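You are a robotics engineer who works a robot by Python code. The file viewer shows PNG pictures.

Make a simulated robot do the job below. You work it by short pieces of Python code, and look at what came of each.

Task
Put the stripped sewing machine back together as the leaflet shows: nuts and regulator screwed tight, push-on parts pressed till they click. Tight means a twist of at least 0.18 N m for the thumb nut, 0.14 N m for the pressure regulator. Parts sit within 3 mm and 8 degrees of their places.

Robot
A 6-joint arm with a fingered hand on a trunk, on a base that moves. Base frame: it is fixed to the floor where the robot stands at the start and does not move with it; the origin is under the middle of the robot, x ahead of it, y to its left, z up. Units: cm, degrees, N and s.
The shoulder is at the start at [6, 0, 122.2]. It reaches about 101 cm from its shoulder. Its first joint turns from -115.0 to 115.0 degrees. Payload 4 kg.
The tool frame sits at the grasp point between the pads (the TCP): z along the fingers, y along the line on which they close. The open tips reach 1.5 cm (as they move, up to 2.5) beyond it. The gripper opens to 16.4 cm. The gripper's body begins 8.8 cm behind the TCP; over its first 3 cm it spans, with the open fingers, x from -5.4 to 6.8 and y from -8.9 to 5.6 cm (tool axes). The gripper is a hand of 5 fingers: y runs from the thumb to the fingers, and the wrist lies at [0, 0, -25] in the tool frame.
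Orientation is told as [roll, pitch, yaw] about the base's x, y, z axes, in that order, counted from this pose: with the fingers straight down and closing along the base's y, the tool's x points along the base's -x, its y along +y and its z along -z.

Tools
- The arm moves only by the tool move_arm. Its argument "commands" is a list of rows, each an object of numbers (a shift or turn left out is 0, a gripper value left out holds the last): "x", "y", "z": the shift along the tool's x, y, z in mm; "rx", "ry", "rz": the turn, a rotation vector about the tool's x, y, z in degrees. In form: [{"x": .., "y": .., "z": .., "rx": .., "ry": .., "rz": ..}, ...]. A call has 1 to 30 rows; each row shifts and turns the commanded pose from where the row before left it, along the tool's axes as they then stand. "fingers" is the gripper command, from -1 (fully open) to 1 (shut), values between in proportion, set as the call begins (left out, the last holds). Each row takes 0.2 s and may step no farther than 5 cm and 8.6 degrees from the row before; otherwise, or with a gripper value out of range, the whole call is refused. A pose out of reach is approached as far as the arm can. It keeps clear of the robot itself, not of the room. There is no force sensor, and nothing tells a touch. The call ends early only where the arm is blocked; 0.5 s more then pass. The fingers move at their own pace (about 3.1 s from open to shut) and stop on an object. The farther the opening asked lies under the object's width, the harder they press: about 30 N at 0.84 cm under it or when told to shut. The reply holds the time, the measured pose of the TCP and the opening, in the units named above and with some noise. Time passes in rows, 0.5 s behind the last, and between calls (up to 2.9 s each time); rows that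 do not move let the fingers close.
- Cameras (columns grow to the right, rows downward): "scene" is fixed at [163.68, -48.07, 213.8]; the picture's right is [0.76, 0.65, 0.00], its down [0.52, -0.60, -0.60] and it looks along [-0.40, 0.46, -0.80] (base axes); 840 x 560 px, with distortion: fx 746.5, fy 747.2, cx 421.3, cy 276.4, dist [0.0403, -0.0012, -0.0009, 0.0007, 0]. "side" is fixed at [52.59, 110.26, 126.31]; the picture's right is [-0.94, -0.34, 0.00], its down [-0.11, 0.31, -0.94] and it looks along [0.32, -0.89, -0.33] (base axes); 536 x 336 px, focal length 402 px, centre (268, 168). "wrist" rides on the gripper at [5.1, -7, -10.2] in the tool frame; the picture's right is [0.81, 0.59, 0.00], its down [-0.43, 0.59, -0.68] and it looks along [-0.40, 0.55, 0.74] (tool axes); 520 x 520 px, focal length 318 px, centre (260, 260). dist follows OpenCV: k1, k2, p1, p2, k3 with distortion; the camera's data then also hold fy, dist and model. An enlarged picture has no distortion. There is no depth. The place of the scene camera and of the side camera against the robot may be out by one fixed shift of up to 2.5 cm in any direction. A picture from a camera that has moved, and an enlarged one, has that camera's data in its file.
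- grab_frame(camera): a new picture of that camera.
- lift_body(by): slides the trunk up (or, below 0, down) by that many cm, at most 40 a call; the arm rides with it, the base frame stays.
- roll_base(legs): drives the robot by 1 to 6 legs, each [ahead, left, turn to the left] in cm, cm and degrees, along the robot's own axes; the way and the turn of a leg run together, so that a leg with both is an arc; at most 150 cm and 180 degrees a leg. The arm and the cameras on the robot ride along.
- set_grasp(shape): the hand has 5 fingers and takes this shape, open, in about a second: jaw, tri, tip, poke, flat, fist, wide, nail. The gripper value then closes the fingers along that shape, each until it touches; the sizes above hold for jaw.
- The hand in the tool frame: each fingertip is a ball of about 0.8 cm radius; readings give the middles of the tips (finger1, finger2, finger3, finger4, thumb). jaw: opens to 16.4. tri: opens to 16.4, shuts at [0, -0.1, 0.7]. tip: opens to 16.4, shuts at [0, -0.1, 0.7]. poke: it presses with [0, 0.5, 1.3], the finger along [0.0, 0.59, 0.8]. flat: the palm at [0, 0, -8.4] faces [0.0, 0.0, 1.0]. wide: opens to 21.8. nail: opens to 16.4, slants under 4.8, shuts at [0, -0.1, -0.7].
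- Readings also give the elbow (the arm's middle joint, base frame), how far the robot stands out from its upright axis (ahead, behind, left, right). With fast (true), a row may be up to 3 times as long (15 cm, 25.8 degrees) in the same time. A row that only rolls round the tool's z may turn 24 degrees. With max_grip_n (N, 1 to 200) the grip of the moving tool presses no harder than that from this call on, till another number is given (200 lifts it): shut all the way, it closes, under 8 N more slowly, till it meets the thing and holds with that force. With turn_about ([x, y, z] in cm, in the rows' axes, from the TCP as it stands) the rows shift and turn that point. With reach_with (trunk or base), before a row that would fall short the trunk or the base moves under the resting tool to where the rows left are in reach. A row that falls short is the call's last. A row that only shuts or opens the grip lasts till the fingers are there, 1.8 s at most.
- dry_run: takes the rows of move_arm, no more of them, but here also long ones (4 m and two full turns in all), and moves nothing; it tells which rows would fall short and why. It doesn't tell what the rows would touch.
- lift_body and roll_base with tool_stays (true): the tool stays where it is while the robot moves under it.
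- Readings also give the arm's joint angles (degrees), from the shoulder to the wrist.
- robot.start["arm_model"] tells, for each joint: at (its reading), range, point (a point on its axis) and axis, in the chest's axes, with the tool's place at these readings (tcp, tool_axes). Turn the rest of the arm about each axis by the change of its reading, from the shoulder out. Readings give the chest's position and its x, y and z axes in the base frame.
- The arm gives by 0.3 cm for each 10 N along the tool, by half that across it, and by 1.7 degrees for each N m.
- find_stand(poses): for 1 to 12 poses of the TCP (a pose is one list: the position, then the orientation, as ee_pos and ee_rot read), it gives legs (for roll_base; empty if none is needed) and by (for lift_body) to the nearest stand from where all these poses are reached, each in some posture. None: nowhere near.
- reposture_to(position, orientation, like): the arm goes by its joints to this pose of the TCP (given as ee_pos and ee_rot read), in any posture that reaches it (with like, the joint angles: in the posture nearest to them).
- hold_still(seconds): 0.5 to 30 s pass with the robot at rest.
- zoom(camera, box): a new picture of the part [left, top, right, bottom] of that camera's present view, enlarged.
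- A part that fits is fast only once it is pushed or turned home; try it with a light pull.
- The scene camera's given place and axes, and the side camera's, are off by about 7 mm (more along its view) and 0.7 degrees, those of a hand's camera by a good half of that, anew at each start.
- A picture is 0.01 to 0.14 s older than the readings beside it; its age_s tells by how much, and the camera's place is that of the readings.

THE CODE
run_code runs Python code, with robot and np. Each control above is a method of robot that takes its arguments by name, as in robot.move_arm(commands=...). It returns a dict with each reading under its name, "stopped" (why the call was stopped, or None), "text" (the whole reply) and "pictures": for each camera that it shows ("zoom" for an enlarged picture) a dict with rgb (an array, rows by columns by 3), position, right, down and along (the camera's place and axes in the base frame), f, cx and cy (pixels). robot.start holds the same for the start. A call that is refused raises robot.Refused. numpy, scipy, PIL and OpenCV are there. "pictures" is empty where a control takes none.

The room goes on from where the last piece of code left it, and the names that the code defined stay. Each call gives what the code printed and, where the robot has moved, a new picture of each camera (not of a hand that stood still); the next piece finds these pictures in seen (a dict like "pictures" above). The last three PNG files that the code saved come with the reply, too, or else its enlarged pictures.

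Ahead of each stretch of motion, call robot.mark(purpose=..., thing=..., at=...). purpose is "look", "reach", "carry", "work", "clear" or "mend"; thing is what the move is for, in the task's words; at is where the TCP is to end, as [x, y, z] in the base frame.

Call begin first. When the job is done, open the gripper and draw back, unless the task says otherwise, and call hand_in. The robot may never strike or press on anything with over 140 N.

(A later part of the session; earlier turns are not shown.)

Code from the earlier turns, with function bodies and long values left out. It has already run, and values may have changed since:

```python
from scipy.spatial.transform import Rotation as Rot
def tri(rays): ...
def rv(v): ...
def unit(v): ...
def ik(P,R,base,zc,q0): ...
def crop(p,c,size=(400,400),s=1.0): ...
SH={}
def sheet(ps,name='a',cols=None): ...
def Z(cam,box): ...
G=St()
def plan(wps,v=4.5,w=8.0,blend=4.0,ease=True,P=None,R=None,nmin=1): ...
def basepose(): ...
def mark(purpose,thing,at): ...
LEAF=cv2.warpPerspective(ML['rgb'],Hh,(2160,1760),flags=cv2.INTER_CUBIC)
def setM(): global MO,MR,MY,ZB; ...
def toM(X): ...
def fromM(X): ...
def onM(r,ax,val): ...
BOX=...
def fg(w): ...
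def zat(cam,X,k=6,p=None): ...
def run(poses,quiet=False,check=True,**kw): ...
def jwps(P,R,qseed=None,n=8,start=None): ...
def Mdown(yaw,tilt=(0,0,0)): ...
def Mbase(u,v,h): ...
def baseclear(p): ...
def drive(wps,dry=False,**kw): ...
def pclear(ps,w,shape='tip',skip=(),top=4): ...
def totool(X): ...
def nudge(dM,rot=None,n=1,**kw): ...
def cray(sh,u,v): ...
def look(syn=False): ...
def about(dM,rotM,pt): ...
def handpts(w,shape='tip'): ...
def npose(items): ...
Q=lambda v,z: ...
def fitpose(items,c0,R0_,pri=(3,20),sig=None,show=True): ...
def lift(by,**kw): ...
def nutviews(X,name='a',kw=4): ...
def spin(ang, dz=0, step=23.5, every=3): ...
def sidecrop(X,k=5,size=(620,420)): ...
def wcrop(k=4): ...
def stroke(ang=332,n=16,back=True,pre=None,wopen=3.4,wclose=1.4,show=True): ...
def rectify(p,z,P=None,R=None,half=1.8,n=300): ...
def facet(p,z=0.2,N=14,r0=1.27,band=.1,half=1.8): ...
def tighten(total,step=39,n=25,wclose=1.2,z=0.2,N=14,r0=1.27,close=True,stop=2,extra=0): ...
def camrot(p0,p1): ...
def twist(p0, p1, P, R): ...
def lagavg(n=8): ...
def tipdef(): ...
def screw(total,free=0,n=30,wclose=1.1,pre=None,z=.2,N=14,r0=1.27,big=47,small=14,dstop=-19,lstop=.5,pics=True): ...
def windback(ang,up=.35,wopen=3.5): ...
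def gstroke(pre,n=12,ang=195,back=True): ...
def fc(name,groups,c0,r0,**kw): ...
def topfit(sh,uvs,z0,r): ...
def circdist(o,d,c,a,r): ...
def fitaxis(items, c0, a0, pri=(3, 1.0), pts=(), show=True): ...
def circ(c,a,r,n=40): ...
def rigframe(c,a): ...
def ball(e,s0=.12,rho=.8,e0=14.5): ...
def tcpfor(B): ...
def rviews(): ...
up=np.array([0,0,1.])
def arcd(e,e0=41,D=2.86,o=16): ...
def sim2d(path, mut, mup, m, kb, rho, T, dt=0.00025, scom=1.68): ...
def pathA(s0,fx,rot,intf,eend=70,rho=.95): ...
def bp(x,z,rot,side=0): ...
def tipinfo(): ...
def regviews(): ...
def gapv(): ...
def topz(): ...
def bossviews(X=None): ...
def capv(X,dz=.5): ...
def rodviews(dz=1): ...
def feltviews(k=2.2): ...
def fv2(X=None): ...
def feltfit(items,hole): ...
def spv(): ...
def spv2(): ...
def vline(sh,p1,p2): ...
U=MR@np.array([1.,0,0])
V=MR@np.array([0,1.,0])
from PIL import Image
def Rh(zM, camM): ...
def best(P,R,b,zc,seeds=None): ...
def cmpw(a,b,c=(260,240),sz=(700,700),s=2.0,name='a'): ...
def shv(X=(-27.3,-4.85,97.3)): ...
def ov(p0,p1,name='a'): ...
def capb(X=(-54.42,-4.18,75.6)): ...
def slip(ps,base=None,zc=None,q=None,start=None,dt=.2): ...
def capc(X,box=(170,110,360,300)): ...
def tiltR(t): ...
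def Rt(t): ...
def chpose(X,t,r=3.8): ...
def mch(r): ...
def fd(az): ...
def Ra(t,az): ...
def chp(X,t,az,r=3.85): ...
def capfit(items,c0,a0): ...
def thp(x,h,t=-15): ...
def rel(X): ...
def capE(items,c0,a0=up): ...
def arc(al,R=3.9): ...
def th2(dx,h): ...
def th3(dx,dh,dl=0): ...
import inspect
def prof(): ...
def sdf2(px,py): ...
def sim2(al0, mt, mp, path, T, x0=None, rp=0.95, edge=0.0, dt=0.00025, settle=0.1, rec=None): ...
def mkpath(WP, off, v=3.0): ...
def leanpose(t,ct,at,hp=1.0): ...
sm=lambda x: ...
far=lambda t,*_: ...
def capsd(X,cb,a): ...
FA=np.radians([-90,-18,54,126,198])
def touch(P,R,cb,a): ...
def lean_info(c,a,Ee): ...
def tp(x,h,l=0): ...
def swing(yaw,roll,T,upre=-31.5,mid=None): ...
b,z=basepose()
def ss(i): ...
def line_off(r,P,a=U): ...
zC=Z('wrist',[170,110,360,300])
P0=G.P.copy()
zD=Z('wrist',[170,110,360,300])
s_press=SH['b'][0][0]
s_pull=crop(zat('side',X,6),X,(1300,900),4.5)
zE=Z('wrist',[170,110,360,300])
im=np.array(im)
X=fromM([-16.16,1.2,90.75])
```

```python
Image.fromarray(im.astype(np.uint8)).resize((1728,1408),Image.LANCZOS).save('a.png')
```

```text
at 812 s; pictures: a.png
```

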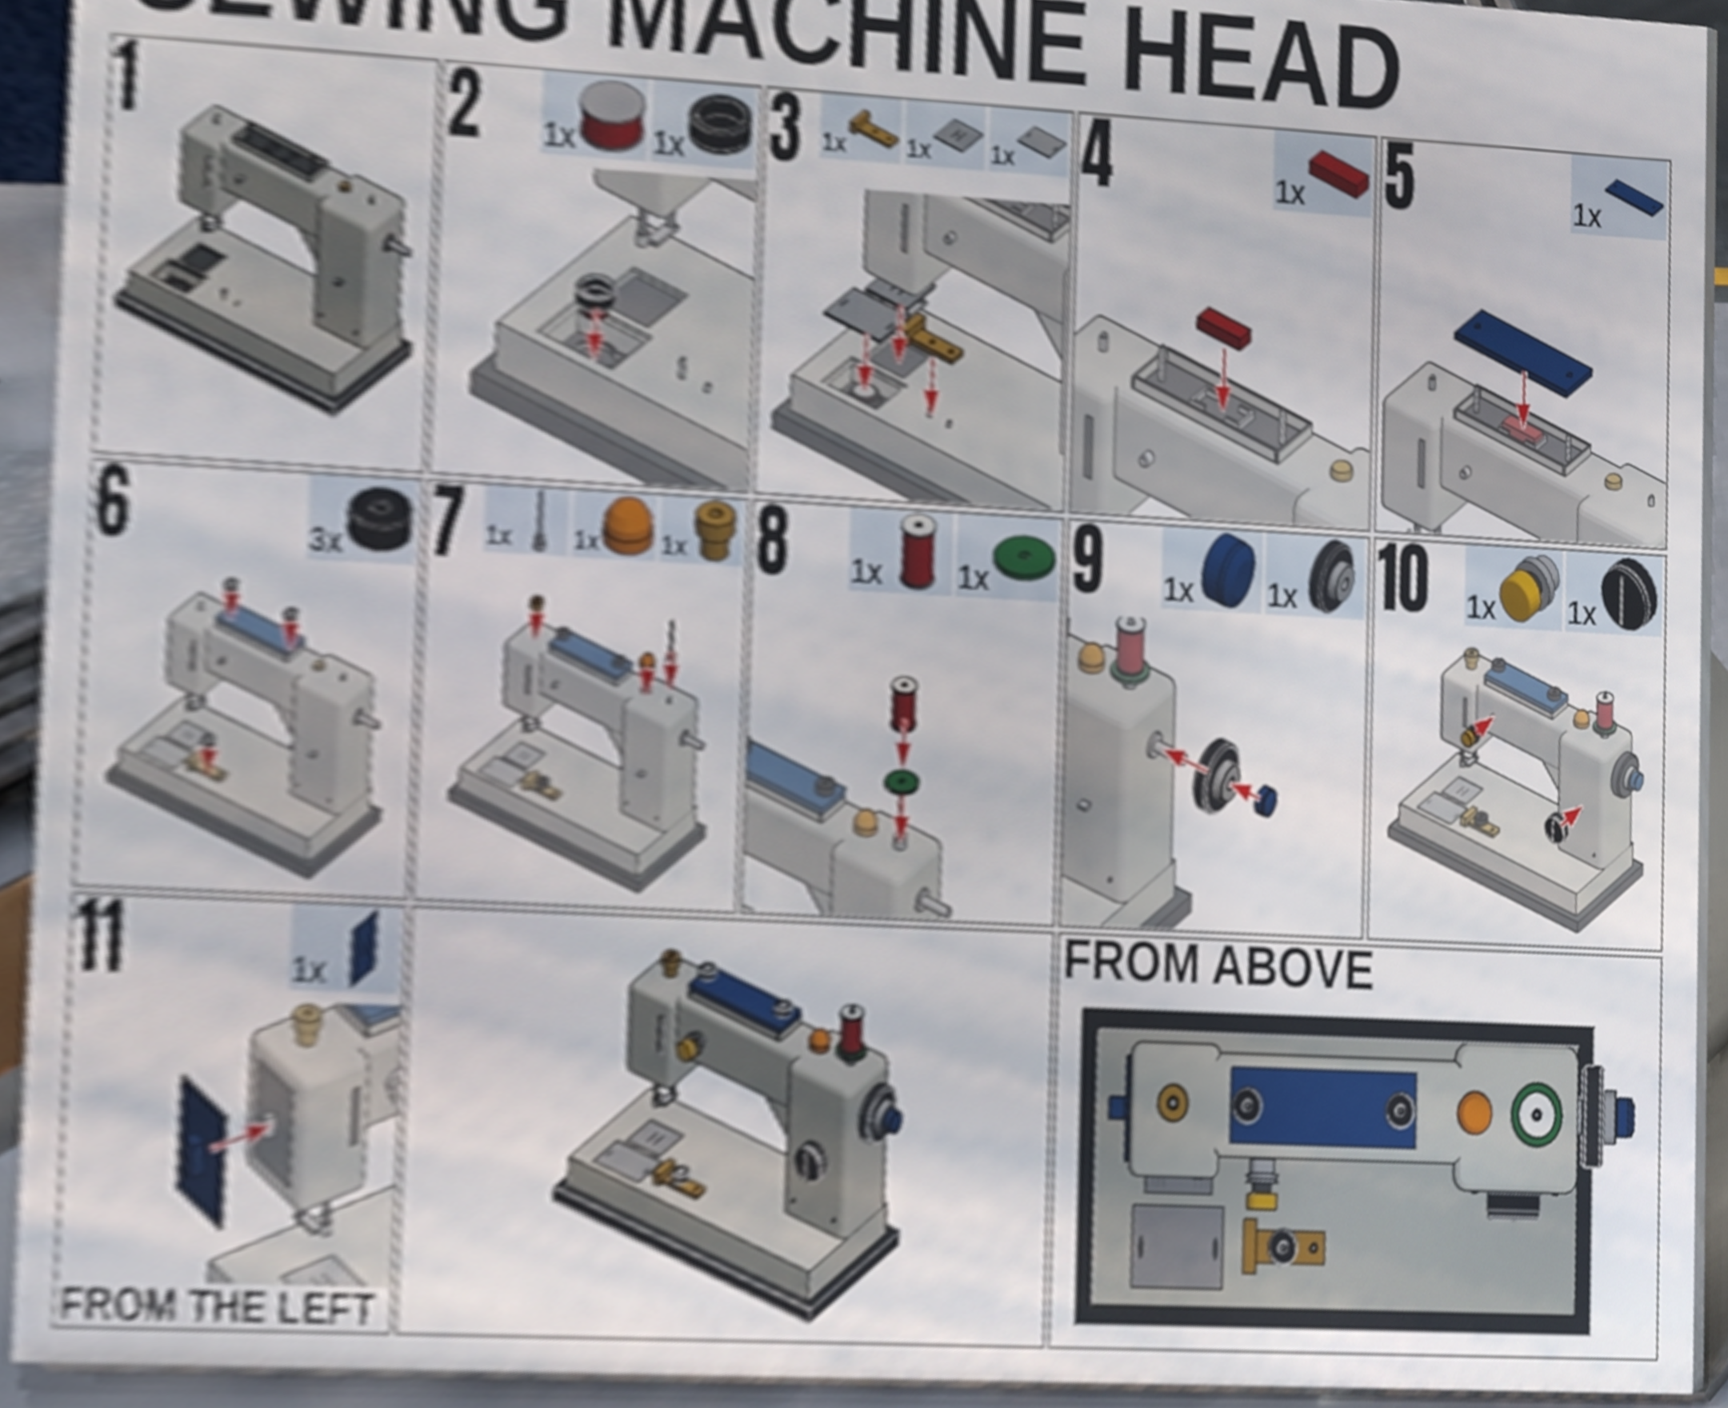

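```python
for nm,a,b_ in [('line -v end',(107,521),(1540,183)),('line +v end',(607,354),(1335,325))]:
    X,e=tri([cray('b',*a),cray('b',*b_)]);print(nm,toM(X),e,onM(cray('b',*a),2,76.85),onM(cray('b',*b_),2,76.85))
for nm,uv,v in [('base TL',(590,352),.7),('base TR',(733,364),.7),('base BR',(733,420),.7),('tip TL',(570,403),1.9),('tip TR',(690,414),1.9),('tip BR',(698,460),1.9),('tip BL',(572,447),1.9)]:
    print(nm,onM(cray('c',*uv),1,v).round(2),onM(cray('c',*uv),1,v-.3).round(2))
def rad_z(uvs,c,z): return np.array([np.linalg.norm((fromM(onM(cray('b',*uv),2,z))-c)[:2]) for uv in uvs]).round(2)
from scipy.optimize import least_squares
grp=[[(57,500),(90,395),(190,290),(330,232),(450,226),(570,262),(650,345),(670,430),(640,520),(560,605),(440,672),(310,692),(190,665),(100,605),(1157,245),(1200,305),(1330,368),(1500,398),(1640,385),(1712,335)],
     [(70,590),(130,675),(230,718),(330,730),(450,705),(570,640),(660,540),(690,440),(1150,305),(1240,380),(1380,428),(1500,440),(1612,433),(1705,390)],
     [(730,558),(718,625),(680,690),(622,750),(1135,445),(1165,482),(1290,548),(1400,574),(1520,581),(1650,556),(1697,520)]]
def f(x):
    out=[]
    for k,g_ in enumerate(grp):
        z=[x[2],x[3],74.75][k]
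        out+=list(np.array([np.linalg.norm(onM(cray('b',*uv),2,z)[:2]-x[:2]) for uv in g_])-x[4+k])
    return np.array(out)
s=least_squares(f,[-48.8,-12,76.6,76.2,2.3,2.4,2.4]);print(s.x.round(2),np.abs(s.fun).max())
```

```text
line -v end [-49.75 -13.71  76.85] [0.03 0.03] [-49.79 -13.71  76.85] [-49.71 -13.66  76.85]
line +v end [-47.8  -10.23  76.85] [0.02 0.02] [-47.83 -10.23  76.85] [-47.79 -10.2   76.85]
base TL [-15.56   0.7   90.94] [-15.48   0.4   90.82]
base TR [-16.77   0.7   90.95] [-16.7    0.4   90.83]
base BR [-16.78   0.7   90.46] [-16.71   0.4   90.34]
tip TL [-15.69   1.9   90.93] [-15.61   1.6   90.81]
tip TR [-16.7    1.9   90.93] [-16.63   1.6   90.82]
tip BR [-16.77   1.9   90.54] [-16.7    1.6   90.42]
tip BL [-15.71   1.9   90.55] [-15.63   1.6   90.43]
[-48.79 -11.97  76.62  76.2    2.37   2.41   2.36] 0.09838140753002644
at 812 s; pictures: none, as the robot has not moved
```

```python
Cd=fromM([-48.79,-11.97,74.75]);PEG=fromM([-16.17,.7,90.71])
b,z=basepose();print(Mbase() if callable(Mbase) else Mbase,z)
for yaw in (96.7,276.7):
    q,e,_=ik(Cd+[0,0,2.05],Mdown(yaw),b,z,[0,70,0,55,0,50,27-yaw if yaw<200 else 110]);print('pick',yaw,q.round(0),round(e,2))
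for cam in ([1,0,0],[-1,0,0],[0,0,1]):
    for dv_ in (2.2,6):
        for seed in ([-20,70,0,60,-90,70,-70],[-20,70,0,60,-90,70,90]):
            q,e,_=ik(PEG+V*dv_,Rh([0,-1,0],cam),b,z,seed);print('ins',cam,dv_,q.round(0),round(e,2))
print(robot.start['arm_model'])
```

```text
Traceback (most recent call last):
  File "code454", line 2, in <module>
    b,z=basepose();print(Mbase() if callable(Mbase) else Mbase,z)
                         ~~~~~^^
TypeError: Mbase() missing 3 required positional arguments: 'u', 'v', and 'h'
at 812 s; pictures: none, as the robot has not moved
```

```python
b,z=basepose();print(b,z)
for yaw in (96.7,276.7):
    q,e,_=ik(Cd+[0,0,2.05],Mdown(yaw),b,z,[0,70,0,55,0,50,27-yaw if yaw<200 else 110]);print('pick',yaw,q.round(0),round(e,2))
for cam in ([1,0,0],[-1,0,0],[0,0,1]):
    for dv_ in (2.2,6):
        for seed in ([-20,70,0,60,-90,70,-70],[-20,70,0,60,-90,70,90]):
            q,e,_=ik(PEG+V*dv_,Rh([0,-1,0],cam),b,z,seed);print('ins',cam,dv_,q.round(0),round(e,2))
for j in robot.start['arm_model']['joints']: print(j)
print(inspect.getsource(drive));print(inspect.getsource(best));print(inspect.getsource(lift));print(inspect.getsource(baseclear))
```

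```text
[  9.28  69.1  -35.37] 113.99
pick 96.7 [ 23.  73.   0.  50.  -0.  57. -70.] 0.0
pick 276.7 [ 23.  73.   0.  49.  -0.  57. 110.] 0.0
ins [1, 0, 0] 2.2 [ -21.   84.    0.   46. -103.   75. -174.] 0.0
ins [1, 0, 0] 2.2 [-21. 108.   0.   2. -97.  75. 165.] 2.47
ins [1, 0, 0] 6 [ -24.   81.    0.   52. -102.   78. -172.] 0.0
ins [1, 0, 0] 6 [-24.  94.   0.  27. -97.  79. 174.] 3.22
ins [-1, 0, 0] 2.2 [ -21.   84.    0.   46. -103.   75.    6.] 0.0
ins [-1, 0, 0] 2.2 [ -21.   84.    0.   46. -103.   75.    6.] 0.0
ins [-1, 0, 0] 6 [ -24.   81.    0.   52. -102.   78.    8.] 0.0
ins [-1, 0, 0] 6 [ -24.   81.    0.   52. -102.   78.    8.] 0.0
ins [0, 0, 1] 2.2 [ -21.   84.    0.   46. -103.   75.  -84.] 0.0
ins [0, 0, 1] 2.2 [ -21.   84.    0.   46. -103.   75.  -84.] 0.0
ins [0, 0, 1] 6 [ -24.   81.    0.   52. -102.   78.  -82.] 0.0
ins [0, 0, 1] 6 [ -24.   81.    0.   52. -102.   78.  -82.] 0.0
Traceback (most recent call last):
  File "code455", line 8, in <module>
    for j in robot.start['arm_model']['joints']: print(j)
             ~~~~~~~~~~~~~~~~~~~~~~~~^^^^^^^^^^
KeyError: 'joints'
at 812 s; pictures: none, as the robot has not moved
```

```python
BOX['cap']=([-27.5,-6.4,95.8],[-25.6,-3.3,98.9]);BOX['board1']=([-45.9,-6.9,74.7],[-30.6,0.3,75.55])
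Rd=Mdown(96.7);TC=np.array([-.06,.12,0]);Pd=Cd+[0,0,2.08]-Rd@TC
Pb=G.P-U*3.0
w1=[(Pb,G.R)]+jwps(Pd+[0,0,4.0],Rd,[23,70,0,52,0,57,-70],8,start=(Pb,G.R))+[(Pd+[0,0,1.0],Rd)]
ps=[(G.P+U*.3,G.R),(G.P+U*.2,G.R)]+plan(w1,v=2.6,w=7.5,blend=2)
pclear(ps[4:],5.8,'jaw',skip=('dial',),top=5)
print(np.array([toM(p) for p,r in ps]).round(1))
```

```text
16 rows, ikerr 0.00 q end [ 23.  72.   0.  51.  -0.  57. -70.] min [  23.   64.    0.   51.   -0.   57. -135.] max [ 25.  72.   0.  75.  96.  73. -70.] [(0.56, 'cap', 'f3', 1), (1.24, 'shaft', 'f3', 0), (1.34, 'peg1', 'thumb', 8), (1.45, 'table', 'f1', 15), (1.45, 'table', 'f2', 15)]
[[-27.4  -4.8  97.5]
 [-27.5  -4.8  97.5]
 [-29.2  -4.8  97.5]
 [-30.5  -3.8  96.3]
 [-30.5  -2.3  94.6]
 [-30.8  -1.1  92.8]
 [-31.5  -0.2  91. ]
 [-32.5   0.4  89.1]
 [-33.7   0.6  87.3]
 [-35.3   0.4  85.5]
 [-37.   -0.2  84. ]
 [-38.8  -1.1  82.7]
 [-40.6  -2.5  81.6]
 [-42.5  -4.   80.9]
 [-44.2  -5.8  80.5]
 [-45.8  -7.6  80.4]
 [-47.3  -9.6  80.5]
 [-48.7 -11.6  80.3]
 [-48.9 -11.9  78.6]
 [-48.9 -11.9  77.8]]
at 812 s; pictures: none, as the robot has not moved
```

```python
Pb=G.P-U*3.2
ps=[(G.P+U*.3,G.R),(G.P+U*.15,G.R)]+plan([(Pb,G.R),(Pd+[0,0,4.0],Rd),(Pd+[0,0,1.0],Rd)],v=2.6,w=7.5,blend=2)
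m=pclear(ps[3:],5.8,'jaw',skip=('dial',),top=5)
print(np.array([toM(p) for p,r in ps]).round(1)[::2])
for p,r in ps[-6:]:
    X=toM(p+(np.c_[4.1*np.cos(FA),4.1*np.sin(FA),np.full(5,.86)])@r.T);d=np.c_[np.linalg.norm(X[:,:2]-[-48.79,-11.97],axis=1)-2.41,X[:,2]-76.85]
    print((np.linalg.norm(np.maximum(d,0),axis=1)-.95).round(2))
```

```text
15 rows, ikerr 0.00 q end [ 23.  72.   0.  51.  -0.  57. -70.] min [  23.   56.    0.   51.   -0.   49. -143.] max [ 29.  72.   0.  79. 106.  73. -70.] [(1.45, 'table', 'f1', 14), (1.45, 'table', 'f2', 14), (1.45, 'table', 'f3', 14), (1.45, 'table', 'f4', 14), (1.45, 'table', 'thumb', 14)]
[[-27.4  -4.8  97.5]
 [-29.2  -4.8  97.5]
 [-33.   -5.7  95.5]
 [-35.9  -6.8  92.8]
 [-38.8  -8.   90.2]
 [-41.7  -9.1  87.5]
 [-44.5 -10.2  84.9]
 [-47.4 -11.3  82.2]
 [-48.9 -11.9  78.6]]
[4.75 6.8  9.54 9.15 6.15]
[3.88 5.2  7.24 6.94 4.76]
[3.04 3.8  4.95 4.75 3.55]
[2.14 2.26 2.36 2.3  2.16]
[1.06 1.03 0.9  0.83 0.93]
[0.86 0.84 0.68 0.61 0.73]
at 812 s; pictures: none, as the robot has not moved
```

```python
mark('clear','blue cap',Pb)
run(ps[:3],fingers=fg(5.8),max_grip_n=12,quiet=True)
mark('reach','black dial',Pd)
run(ps[3:])
look()
X=fromM((-26.5,-4.85,97.3));sheet([crop(zat('side',X,6),X,(1200,900),4.0)],'c')
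zw=Z('wrist',[150,100,370,320]);sheet([crop(zw,(260,260),(1100,1100),1100/520)],'a');print((Pd-G.aP)@MR)
```

```text
t 816.7 pos [51.63  5.42 77.72] rot [0.1, 0.6, -78.2] w 5.74 err [ 0.01 -0.08 -0.11] [ 0.61  0.03 -0.1 ] q [22.6, 71.9, 0.0, 50.4, 0.4, 58.1, -70.0] stop None
  true M [-48.94 -11.74  77.56] z-axis [0.002, 0.013, -1.0] yaw 96.6 dev [-0.02  0.18 -0.27] [ 0.72 -0.1  -0.14] w 5.74
[ 0.02 -0.18 -0.73]
at 817 s; pictures: scene, wrist, side, c.png, a.png
```

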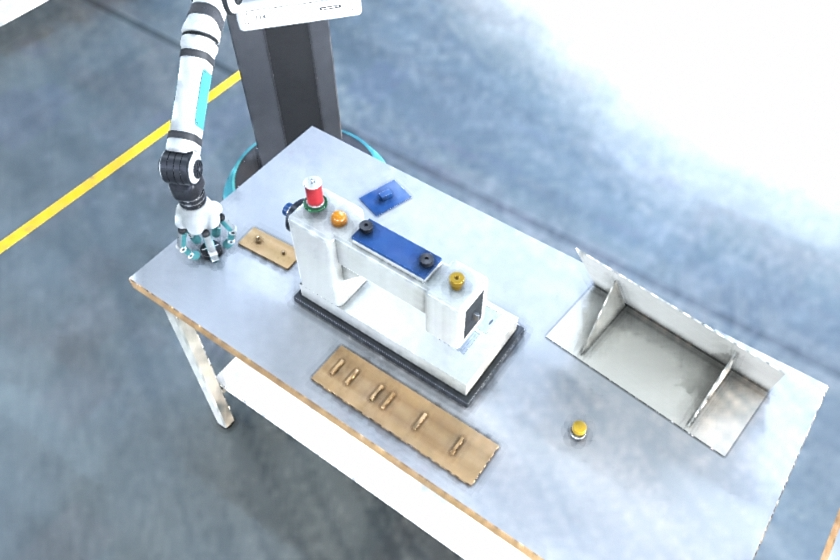

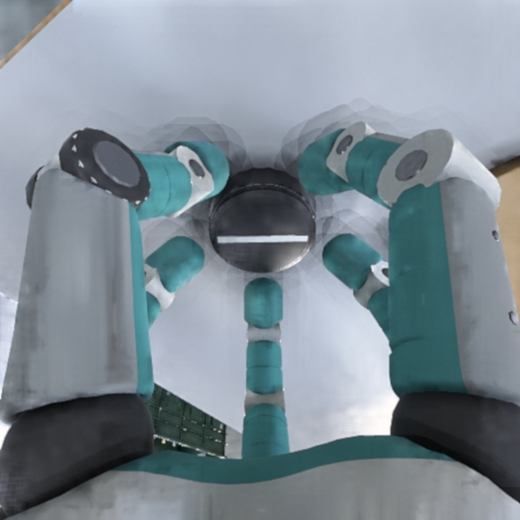

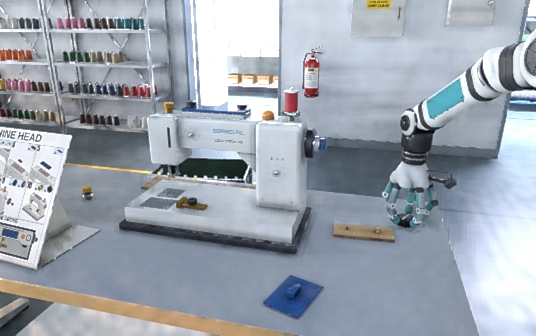

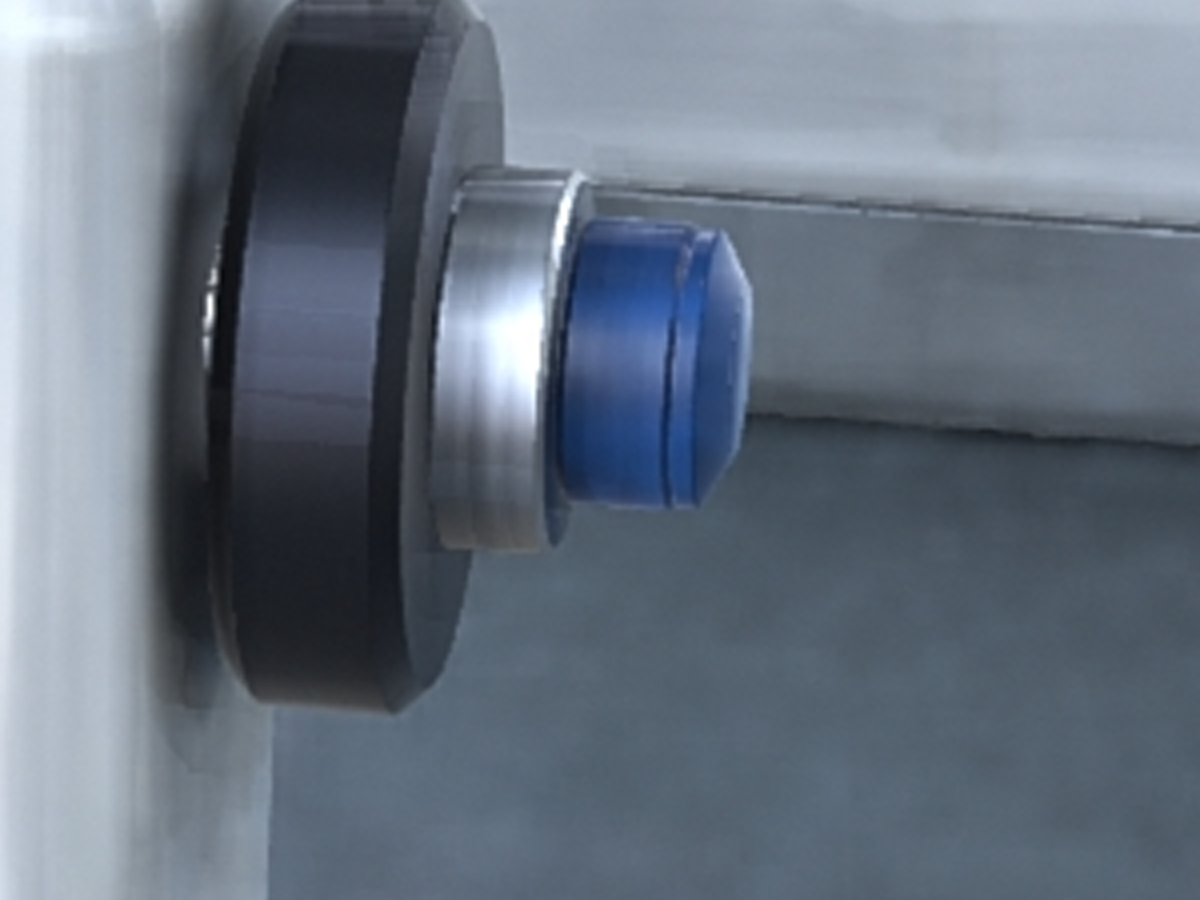

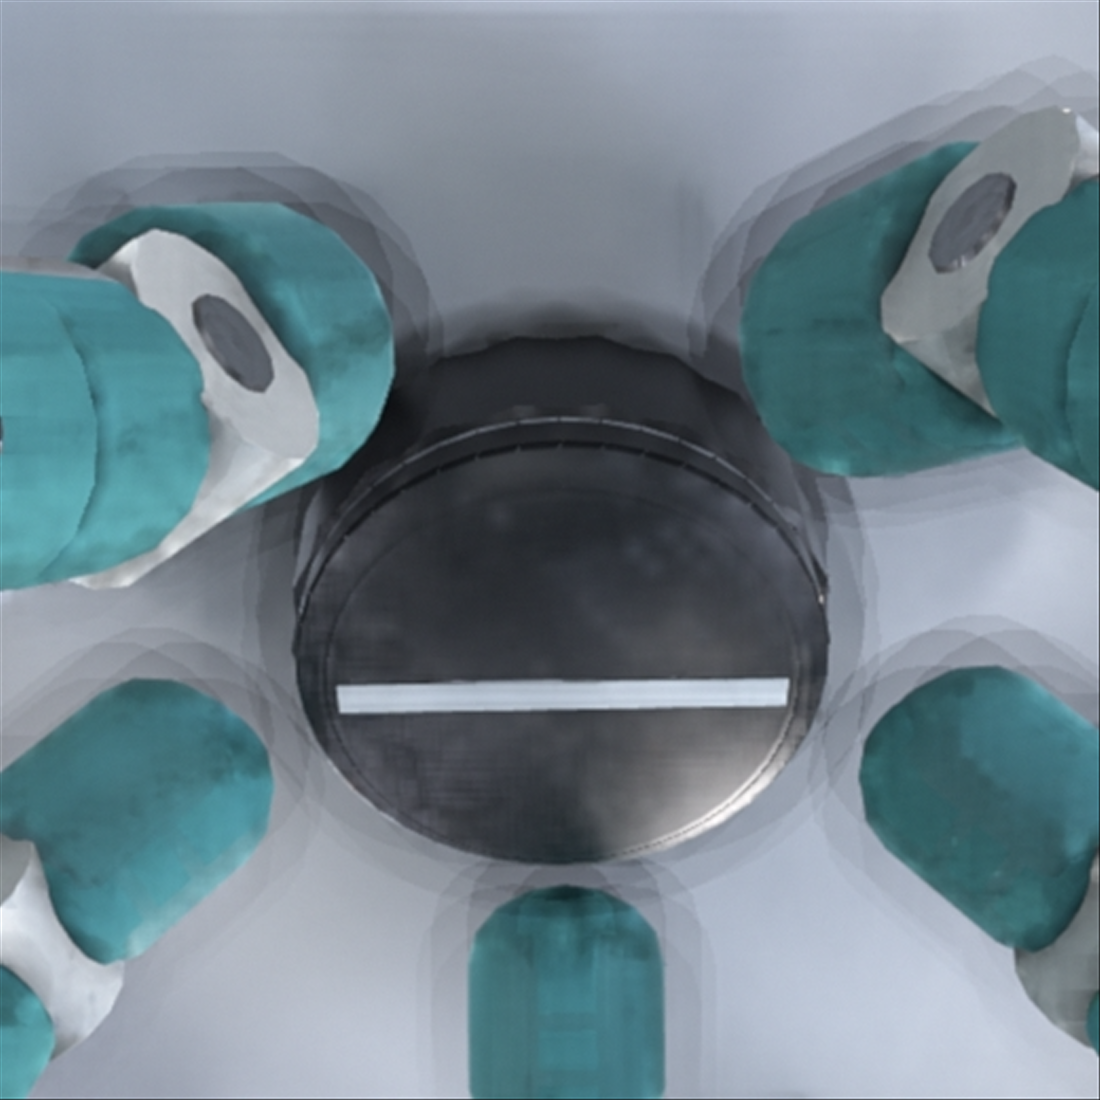

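```python
e1=onM(cray('a',337,700),2,76.85);e2=onM(cray('a',788,691),2,76.85);print(e1,e2,(e1+e2)/2,np.degrees(np.arctan2(*(e2-e1)[1::-1])),np.linalg.norm(e2-e1))
X,e=tri([cray('a',562,696),(fromM([-48.78,-11.97,80]),-up)]);print(toM(X),e)
Cw=fromM((e1+e2)/2);Pd=np.r_[Cw[:2],76.85]-Rd@TC
rot=np.degrees(Rot.from_matrix(Rd@G.aR.T).as_rotvec())@MR;d=(Pd-G.aP)@MR;print(d,rot)
nudge(d,rot*[.8,.8,0],n=3)
look();print((Pd-G.aP)@MR)
```

```text
[-49.79 -13.57  76.85] [-47.84 -10.08  76.85] [-48.81 -11.83  76.85] 60.88011962071577 4.001214973697482
[-48.76 -11.92  76.74] [0.05 0.05]
[ 0.   -0.04 -0.71] [-0.72  0.1   0.14]
  true M [-48.99 -12.01  76.96] z-axis [-0.004, -0.001, -1.0] yaw 96.6 dev [-0.08 -0.04 -0.16] [ 0.54  0.12 -0.1 ] w 5.74
[ 0.05  0.23 -0.11]
at 818 s; pictures: scene, wrist, side
```

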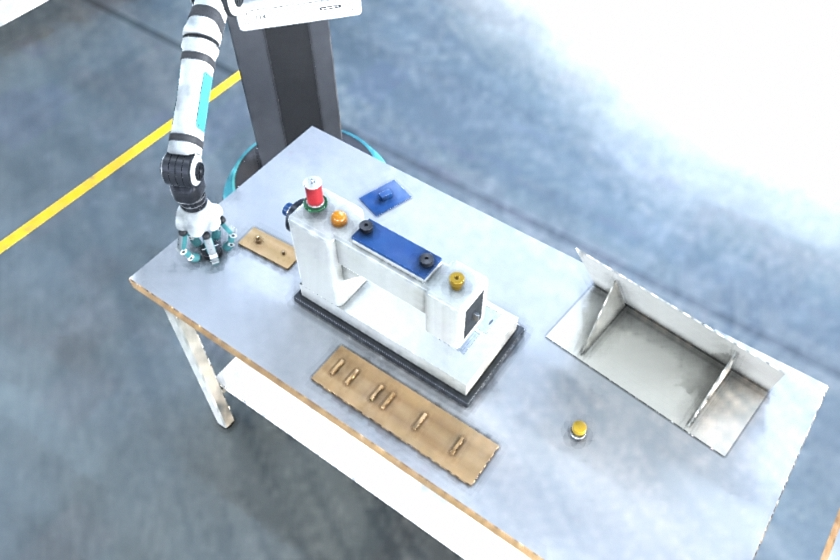

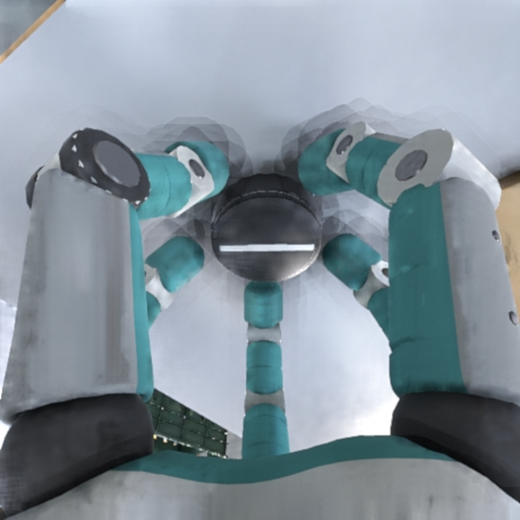

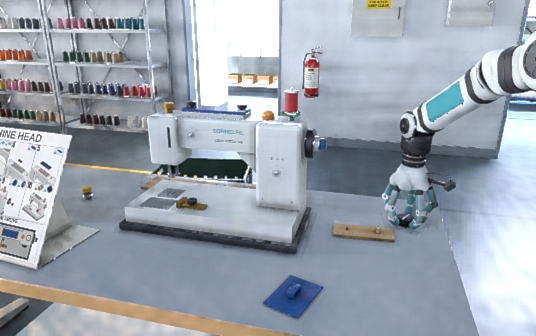

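```python
P1=G.P+MR@np.array([.02,.12,-.14])
run([(P1,G.R)]*4,fingers=1,max_grip_n=12,quiet=True)
print(G.r['width'],G.r['fingertips'])
look();zA=Z('wrist',[150,100,370,320]);sheet([crop(zA,(260,260),(1100,1100),1100/520)],'a')
X=fromM([-48.8,-11.97,76]);sheet([crop(zat('scene',X,6),X,(900,800),3),crop(zat('side',X,6),X,(900,800),3.5)],'b',2)
```

```text
4.55 [[2.84, -0.93, 0.55], [1.72, 2.51, 0.57], [-1.74, 2.42, 0.53], [-2.82, -0.87, 0.64], [0.07, -2.88, 0.61]]
  true M [-48.96 -11.99  76.8 ] z-axis [-0.001, 0.0, -1.0] yaw 96.6 dev [-0.07 -0.14 -0.18] [ 0.58 -0.04 -0.14] w 4.55
at 819 s; pictures: scene, wrist, side, a.png, b.png
```

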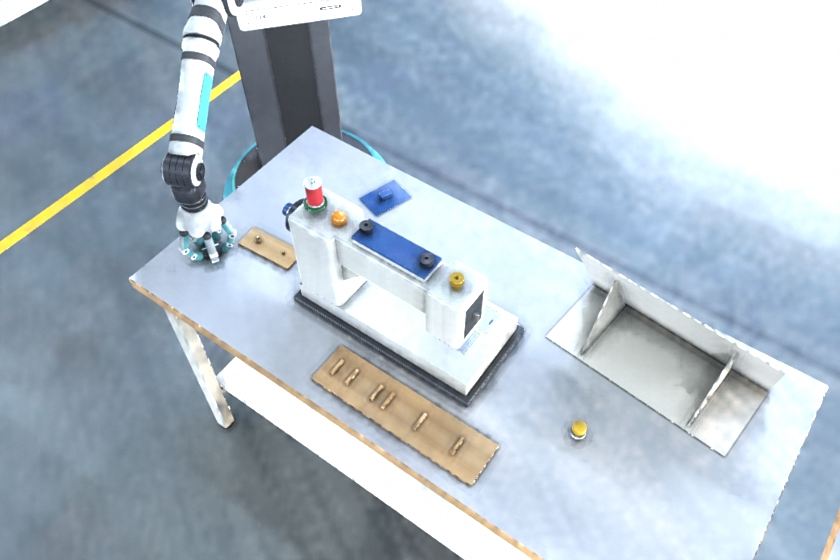

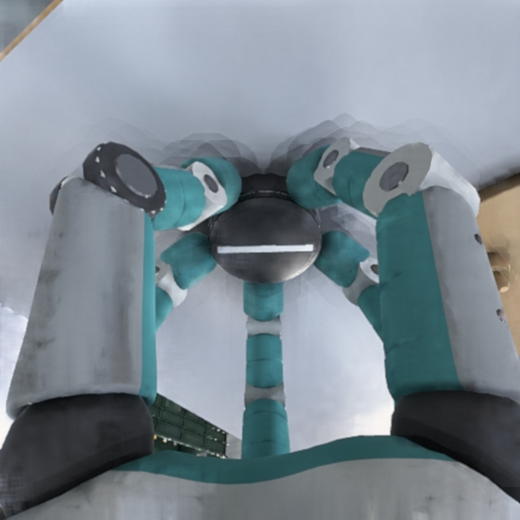

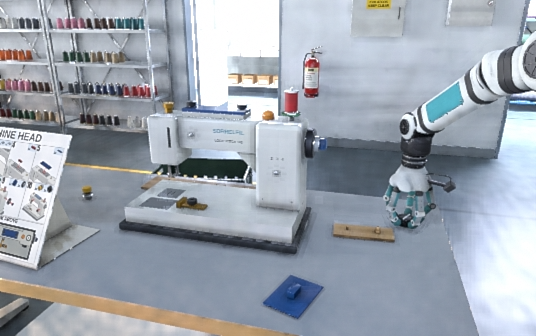

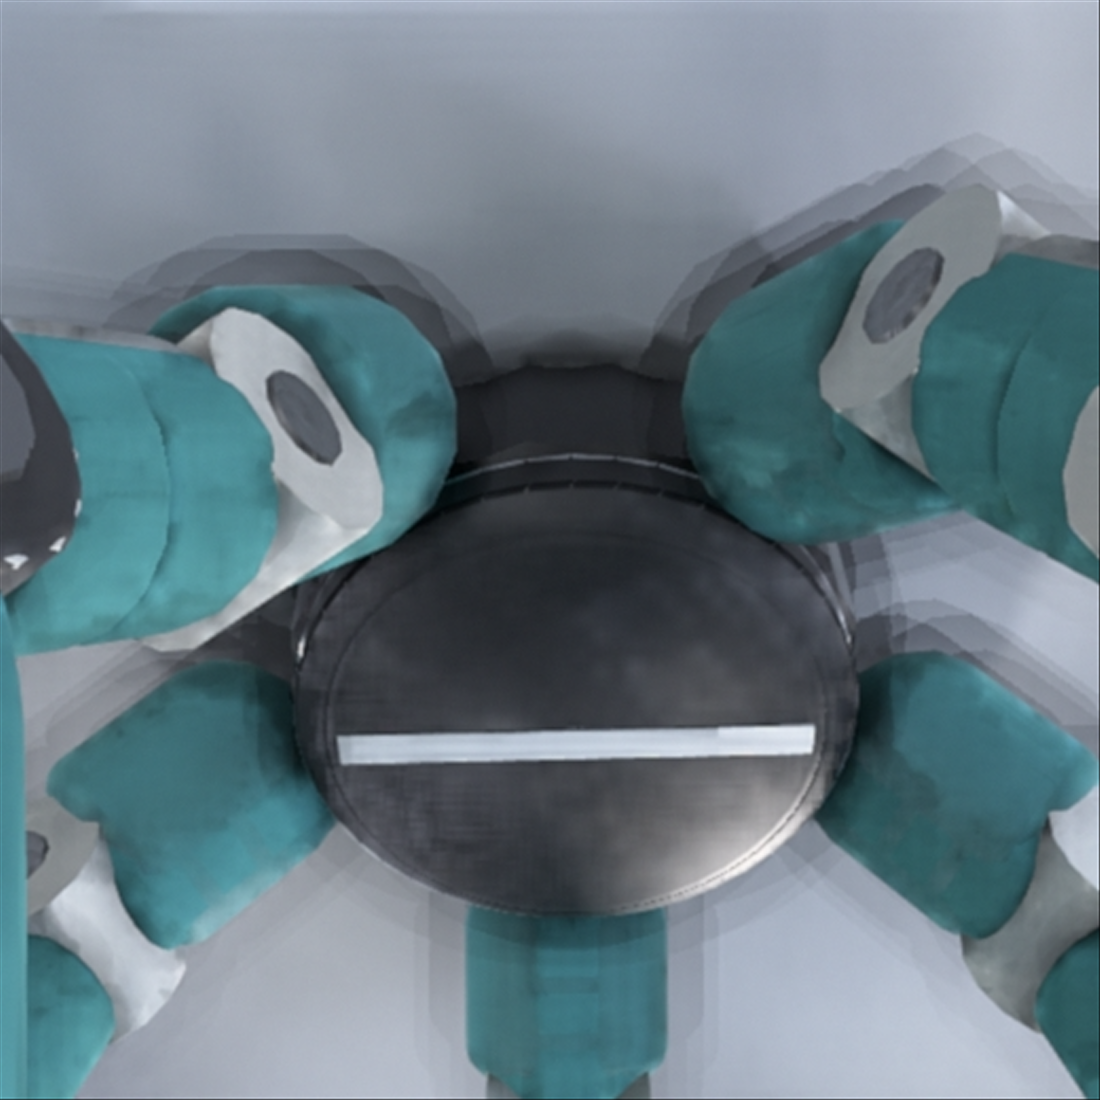

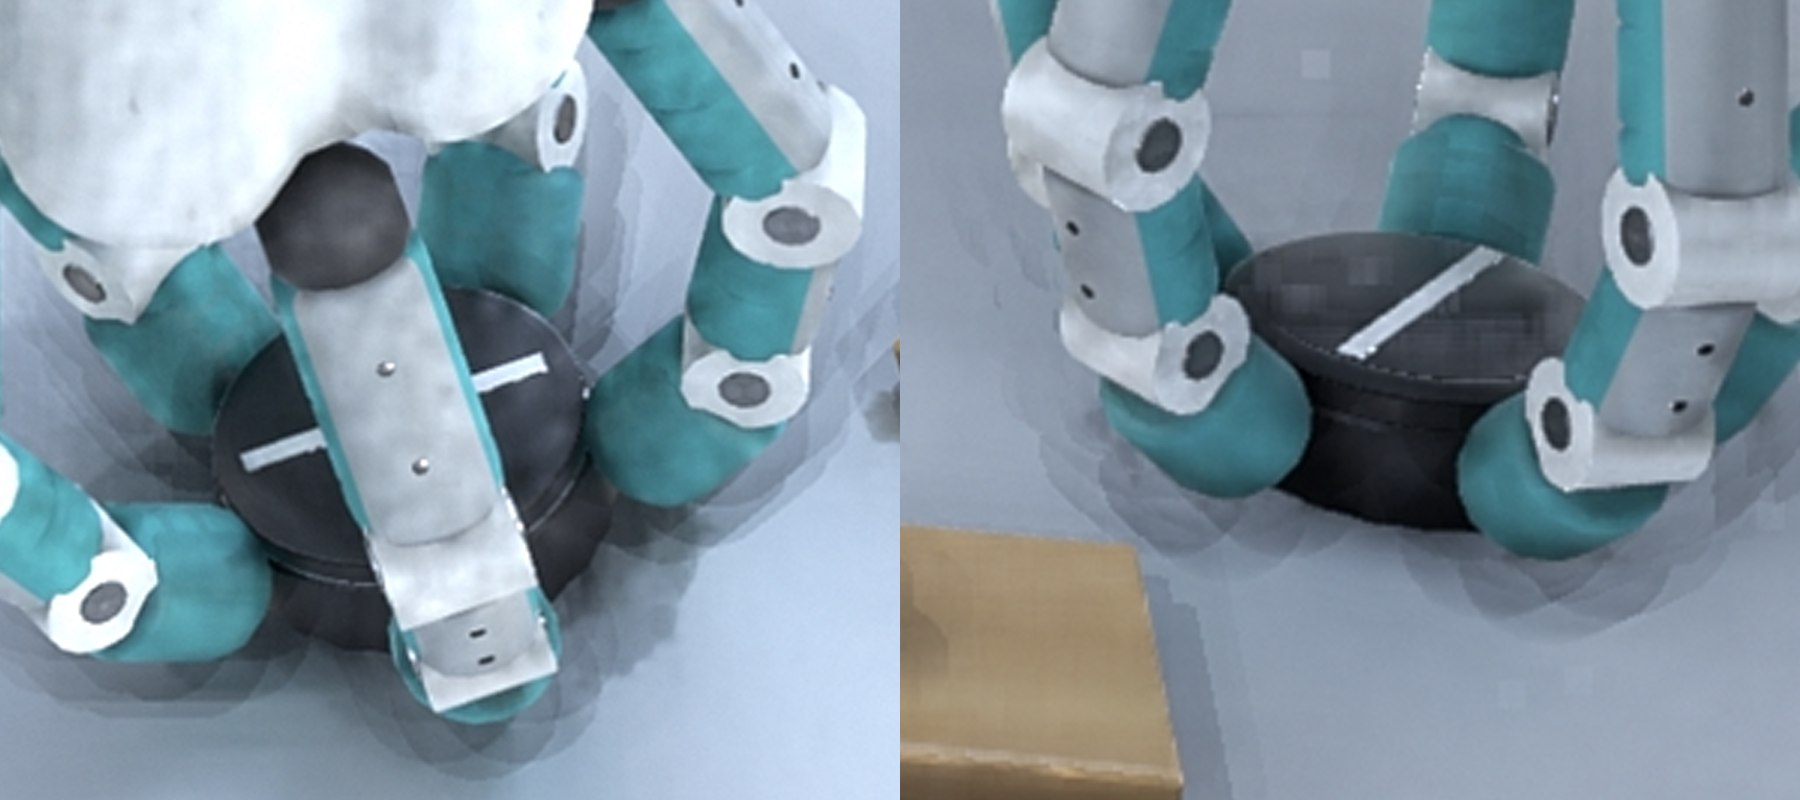

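```python
e1=fromM(onM(cray('a',338,752),2,76.85));e2=fromM(onM(cray('a',813,738),2,76.85));print(toM(e1),toM(e2),np.linalg.norm(e2-e1))
Dc=G.aR.T@((e1+e2)/2-G.aP);Dl=G.aR.T@unit(e2-e1);Dax=G.aR.T@(-up);print(Dc,Dl,Dax)
for a,b_ in [((245,464),(1492,254)),((545,363),(1350,352))]:
    X,e=tri([cray('b',*a),cray('b',*b_)]);print(toM(X),e,G.aR.T@(X-G.aP))
RD=Rh([0,-1,0],[-1,0,0]);lw=(RD@Dl)@MR;print('line at insertion',lw)
ang=np.degrees(np.arctan2(lw[0],abs(lw[2]))*np.sign(lw[2]));RD=rv(-V*ang)@RD;print(ang,(RD@Dl)@MR)
Pi=PEG-RD@(Dc+Dax*2.1);print('seat TCP',toM(Pi))
Ppre=Pi+V*3.0
P0,R0_=G.P.copy(),G.R.copy();rot=Rot.from_matrix(RD@R0_.T).as_rotvec()
from scipy.interpolate import CubicSpline
def dpath(N):
    K=np.array([toM(P0),[-48.2,-10.5,80],[-43,-1,85],[-32,7.5,89.5],[-21,8,90.7],toM(Ppre)]);ts=[0,.09,.33,.62,.87,1]
    cs=CubicSpline(ts,K,bc_type=((1,[0,0,40]),(1,[15,-30,0])));out=[]
    for i in range(1,N+1):
        s=np.interp(i/N,[0,.04,.94,1],[0,.02,.975,1]);k=np.interp(s,[0,.02,.93,1],[0,0,1,1])
        out.append((fromM(cs(s)),Rot.from_rotvec(rot*k).as_matrix()@R0_))
    return out
for N in (50,60,72):
    ps=dpath(N);print(N,(slip(ps)*.019).round(2))
pclear(ps[5:],4.55,'jaw',skip=('dial',),top=5)
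```

```text
[-49.8  -13.74  76.85] [-47.92 -10.18  76.85] 4.030495443258238
[ 0.01  0.1  -0.06] [ 0.83  0.56 -0.  ] [-0.  0.  1.]
[-49.86 -13.6   76.83] [0.04 0.04] [-1.5  -1.07 -0.04]
[-47.92 -10.11  76.85] [0.01 0.01] [ 1.74  1.25 -0.06]
line at insertion [-0.03  0.   -1.  ]
1.7055327437744958 [-0.  0. -1.]
seat TCP [-16.25   2.74  90.78]
50 [-0.04 -0.07  0.18]
60 [-0.03 -0.06  0.15]
72 [-0.03 -0.05  0.13]
67 rows, ikerr 0.00 q end [ -23.   82.    0.   51. -102.   77.   10.] min [ -24.   45.    0.   51. -103.   31.  -66.] max [ 21.  82.   0. 100.  -5.  79.  22.] [(2.57, 'board1', 'f2', 0), (2.69, 'table', 'f2', 0), (2.7, 'table', 'f1', 0), (2.83, 'dpeg', 'f3', 66), (2.86, 'dpeg', 'f1', 66)]
at 819 s; pictures: none, as the robot has not moved
```

```python
ps=dpath(52)
mark('carry','black dial',Pi)
run(ps)
look();zB=Z('wrist',[150,100,370,320]);cmpw(zA,zB,(265,290),(900,900),2.4,name='c')
zw=Z('wrist',[150,60,370,280]);sheet([crop(zw,(260,260),(1100,1100),1100/520)],'a')
X=fromM([-16.17,3,90.7]);sheet([crop(zat('side',X,6),X,(1500,1100),3.4)],'b')
```

```text
t 831.5 pos [82.43 25.99 90.73] rot [-89.2, -55.5, 4.4] w 4.31 err [-0.12 -0.07 -0.05] [ 0.44  0.17 -0.14] q [-22.8, 80.7, 0.0, 52.4, -102.0, 76.8, 10.0] stop None
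  true M [-16.51   5.55  90.6 ] z-axis [-0.003, -1.0, -0.008] yaw 179.2 dev [-0.26 -0.2  -0.18] [ 0.46  0.19 -0.16] w 4.31
at 832 s; pictures: scene, wrist, side, c.png, a.png, b.png
```

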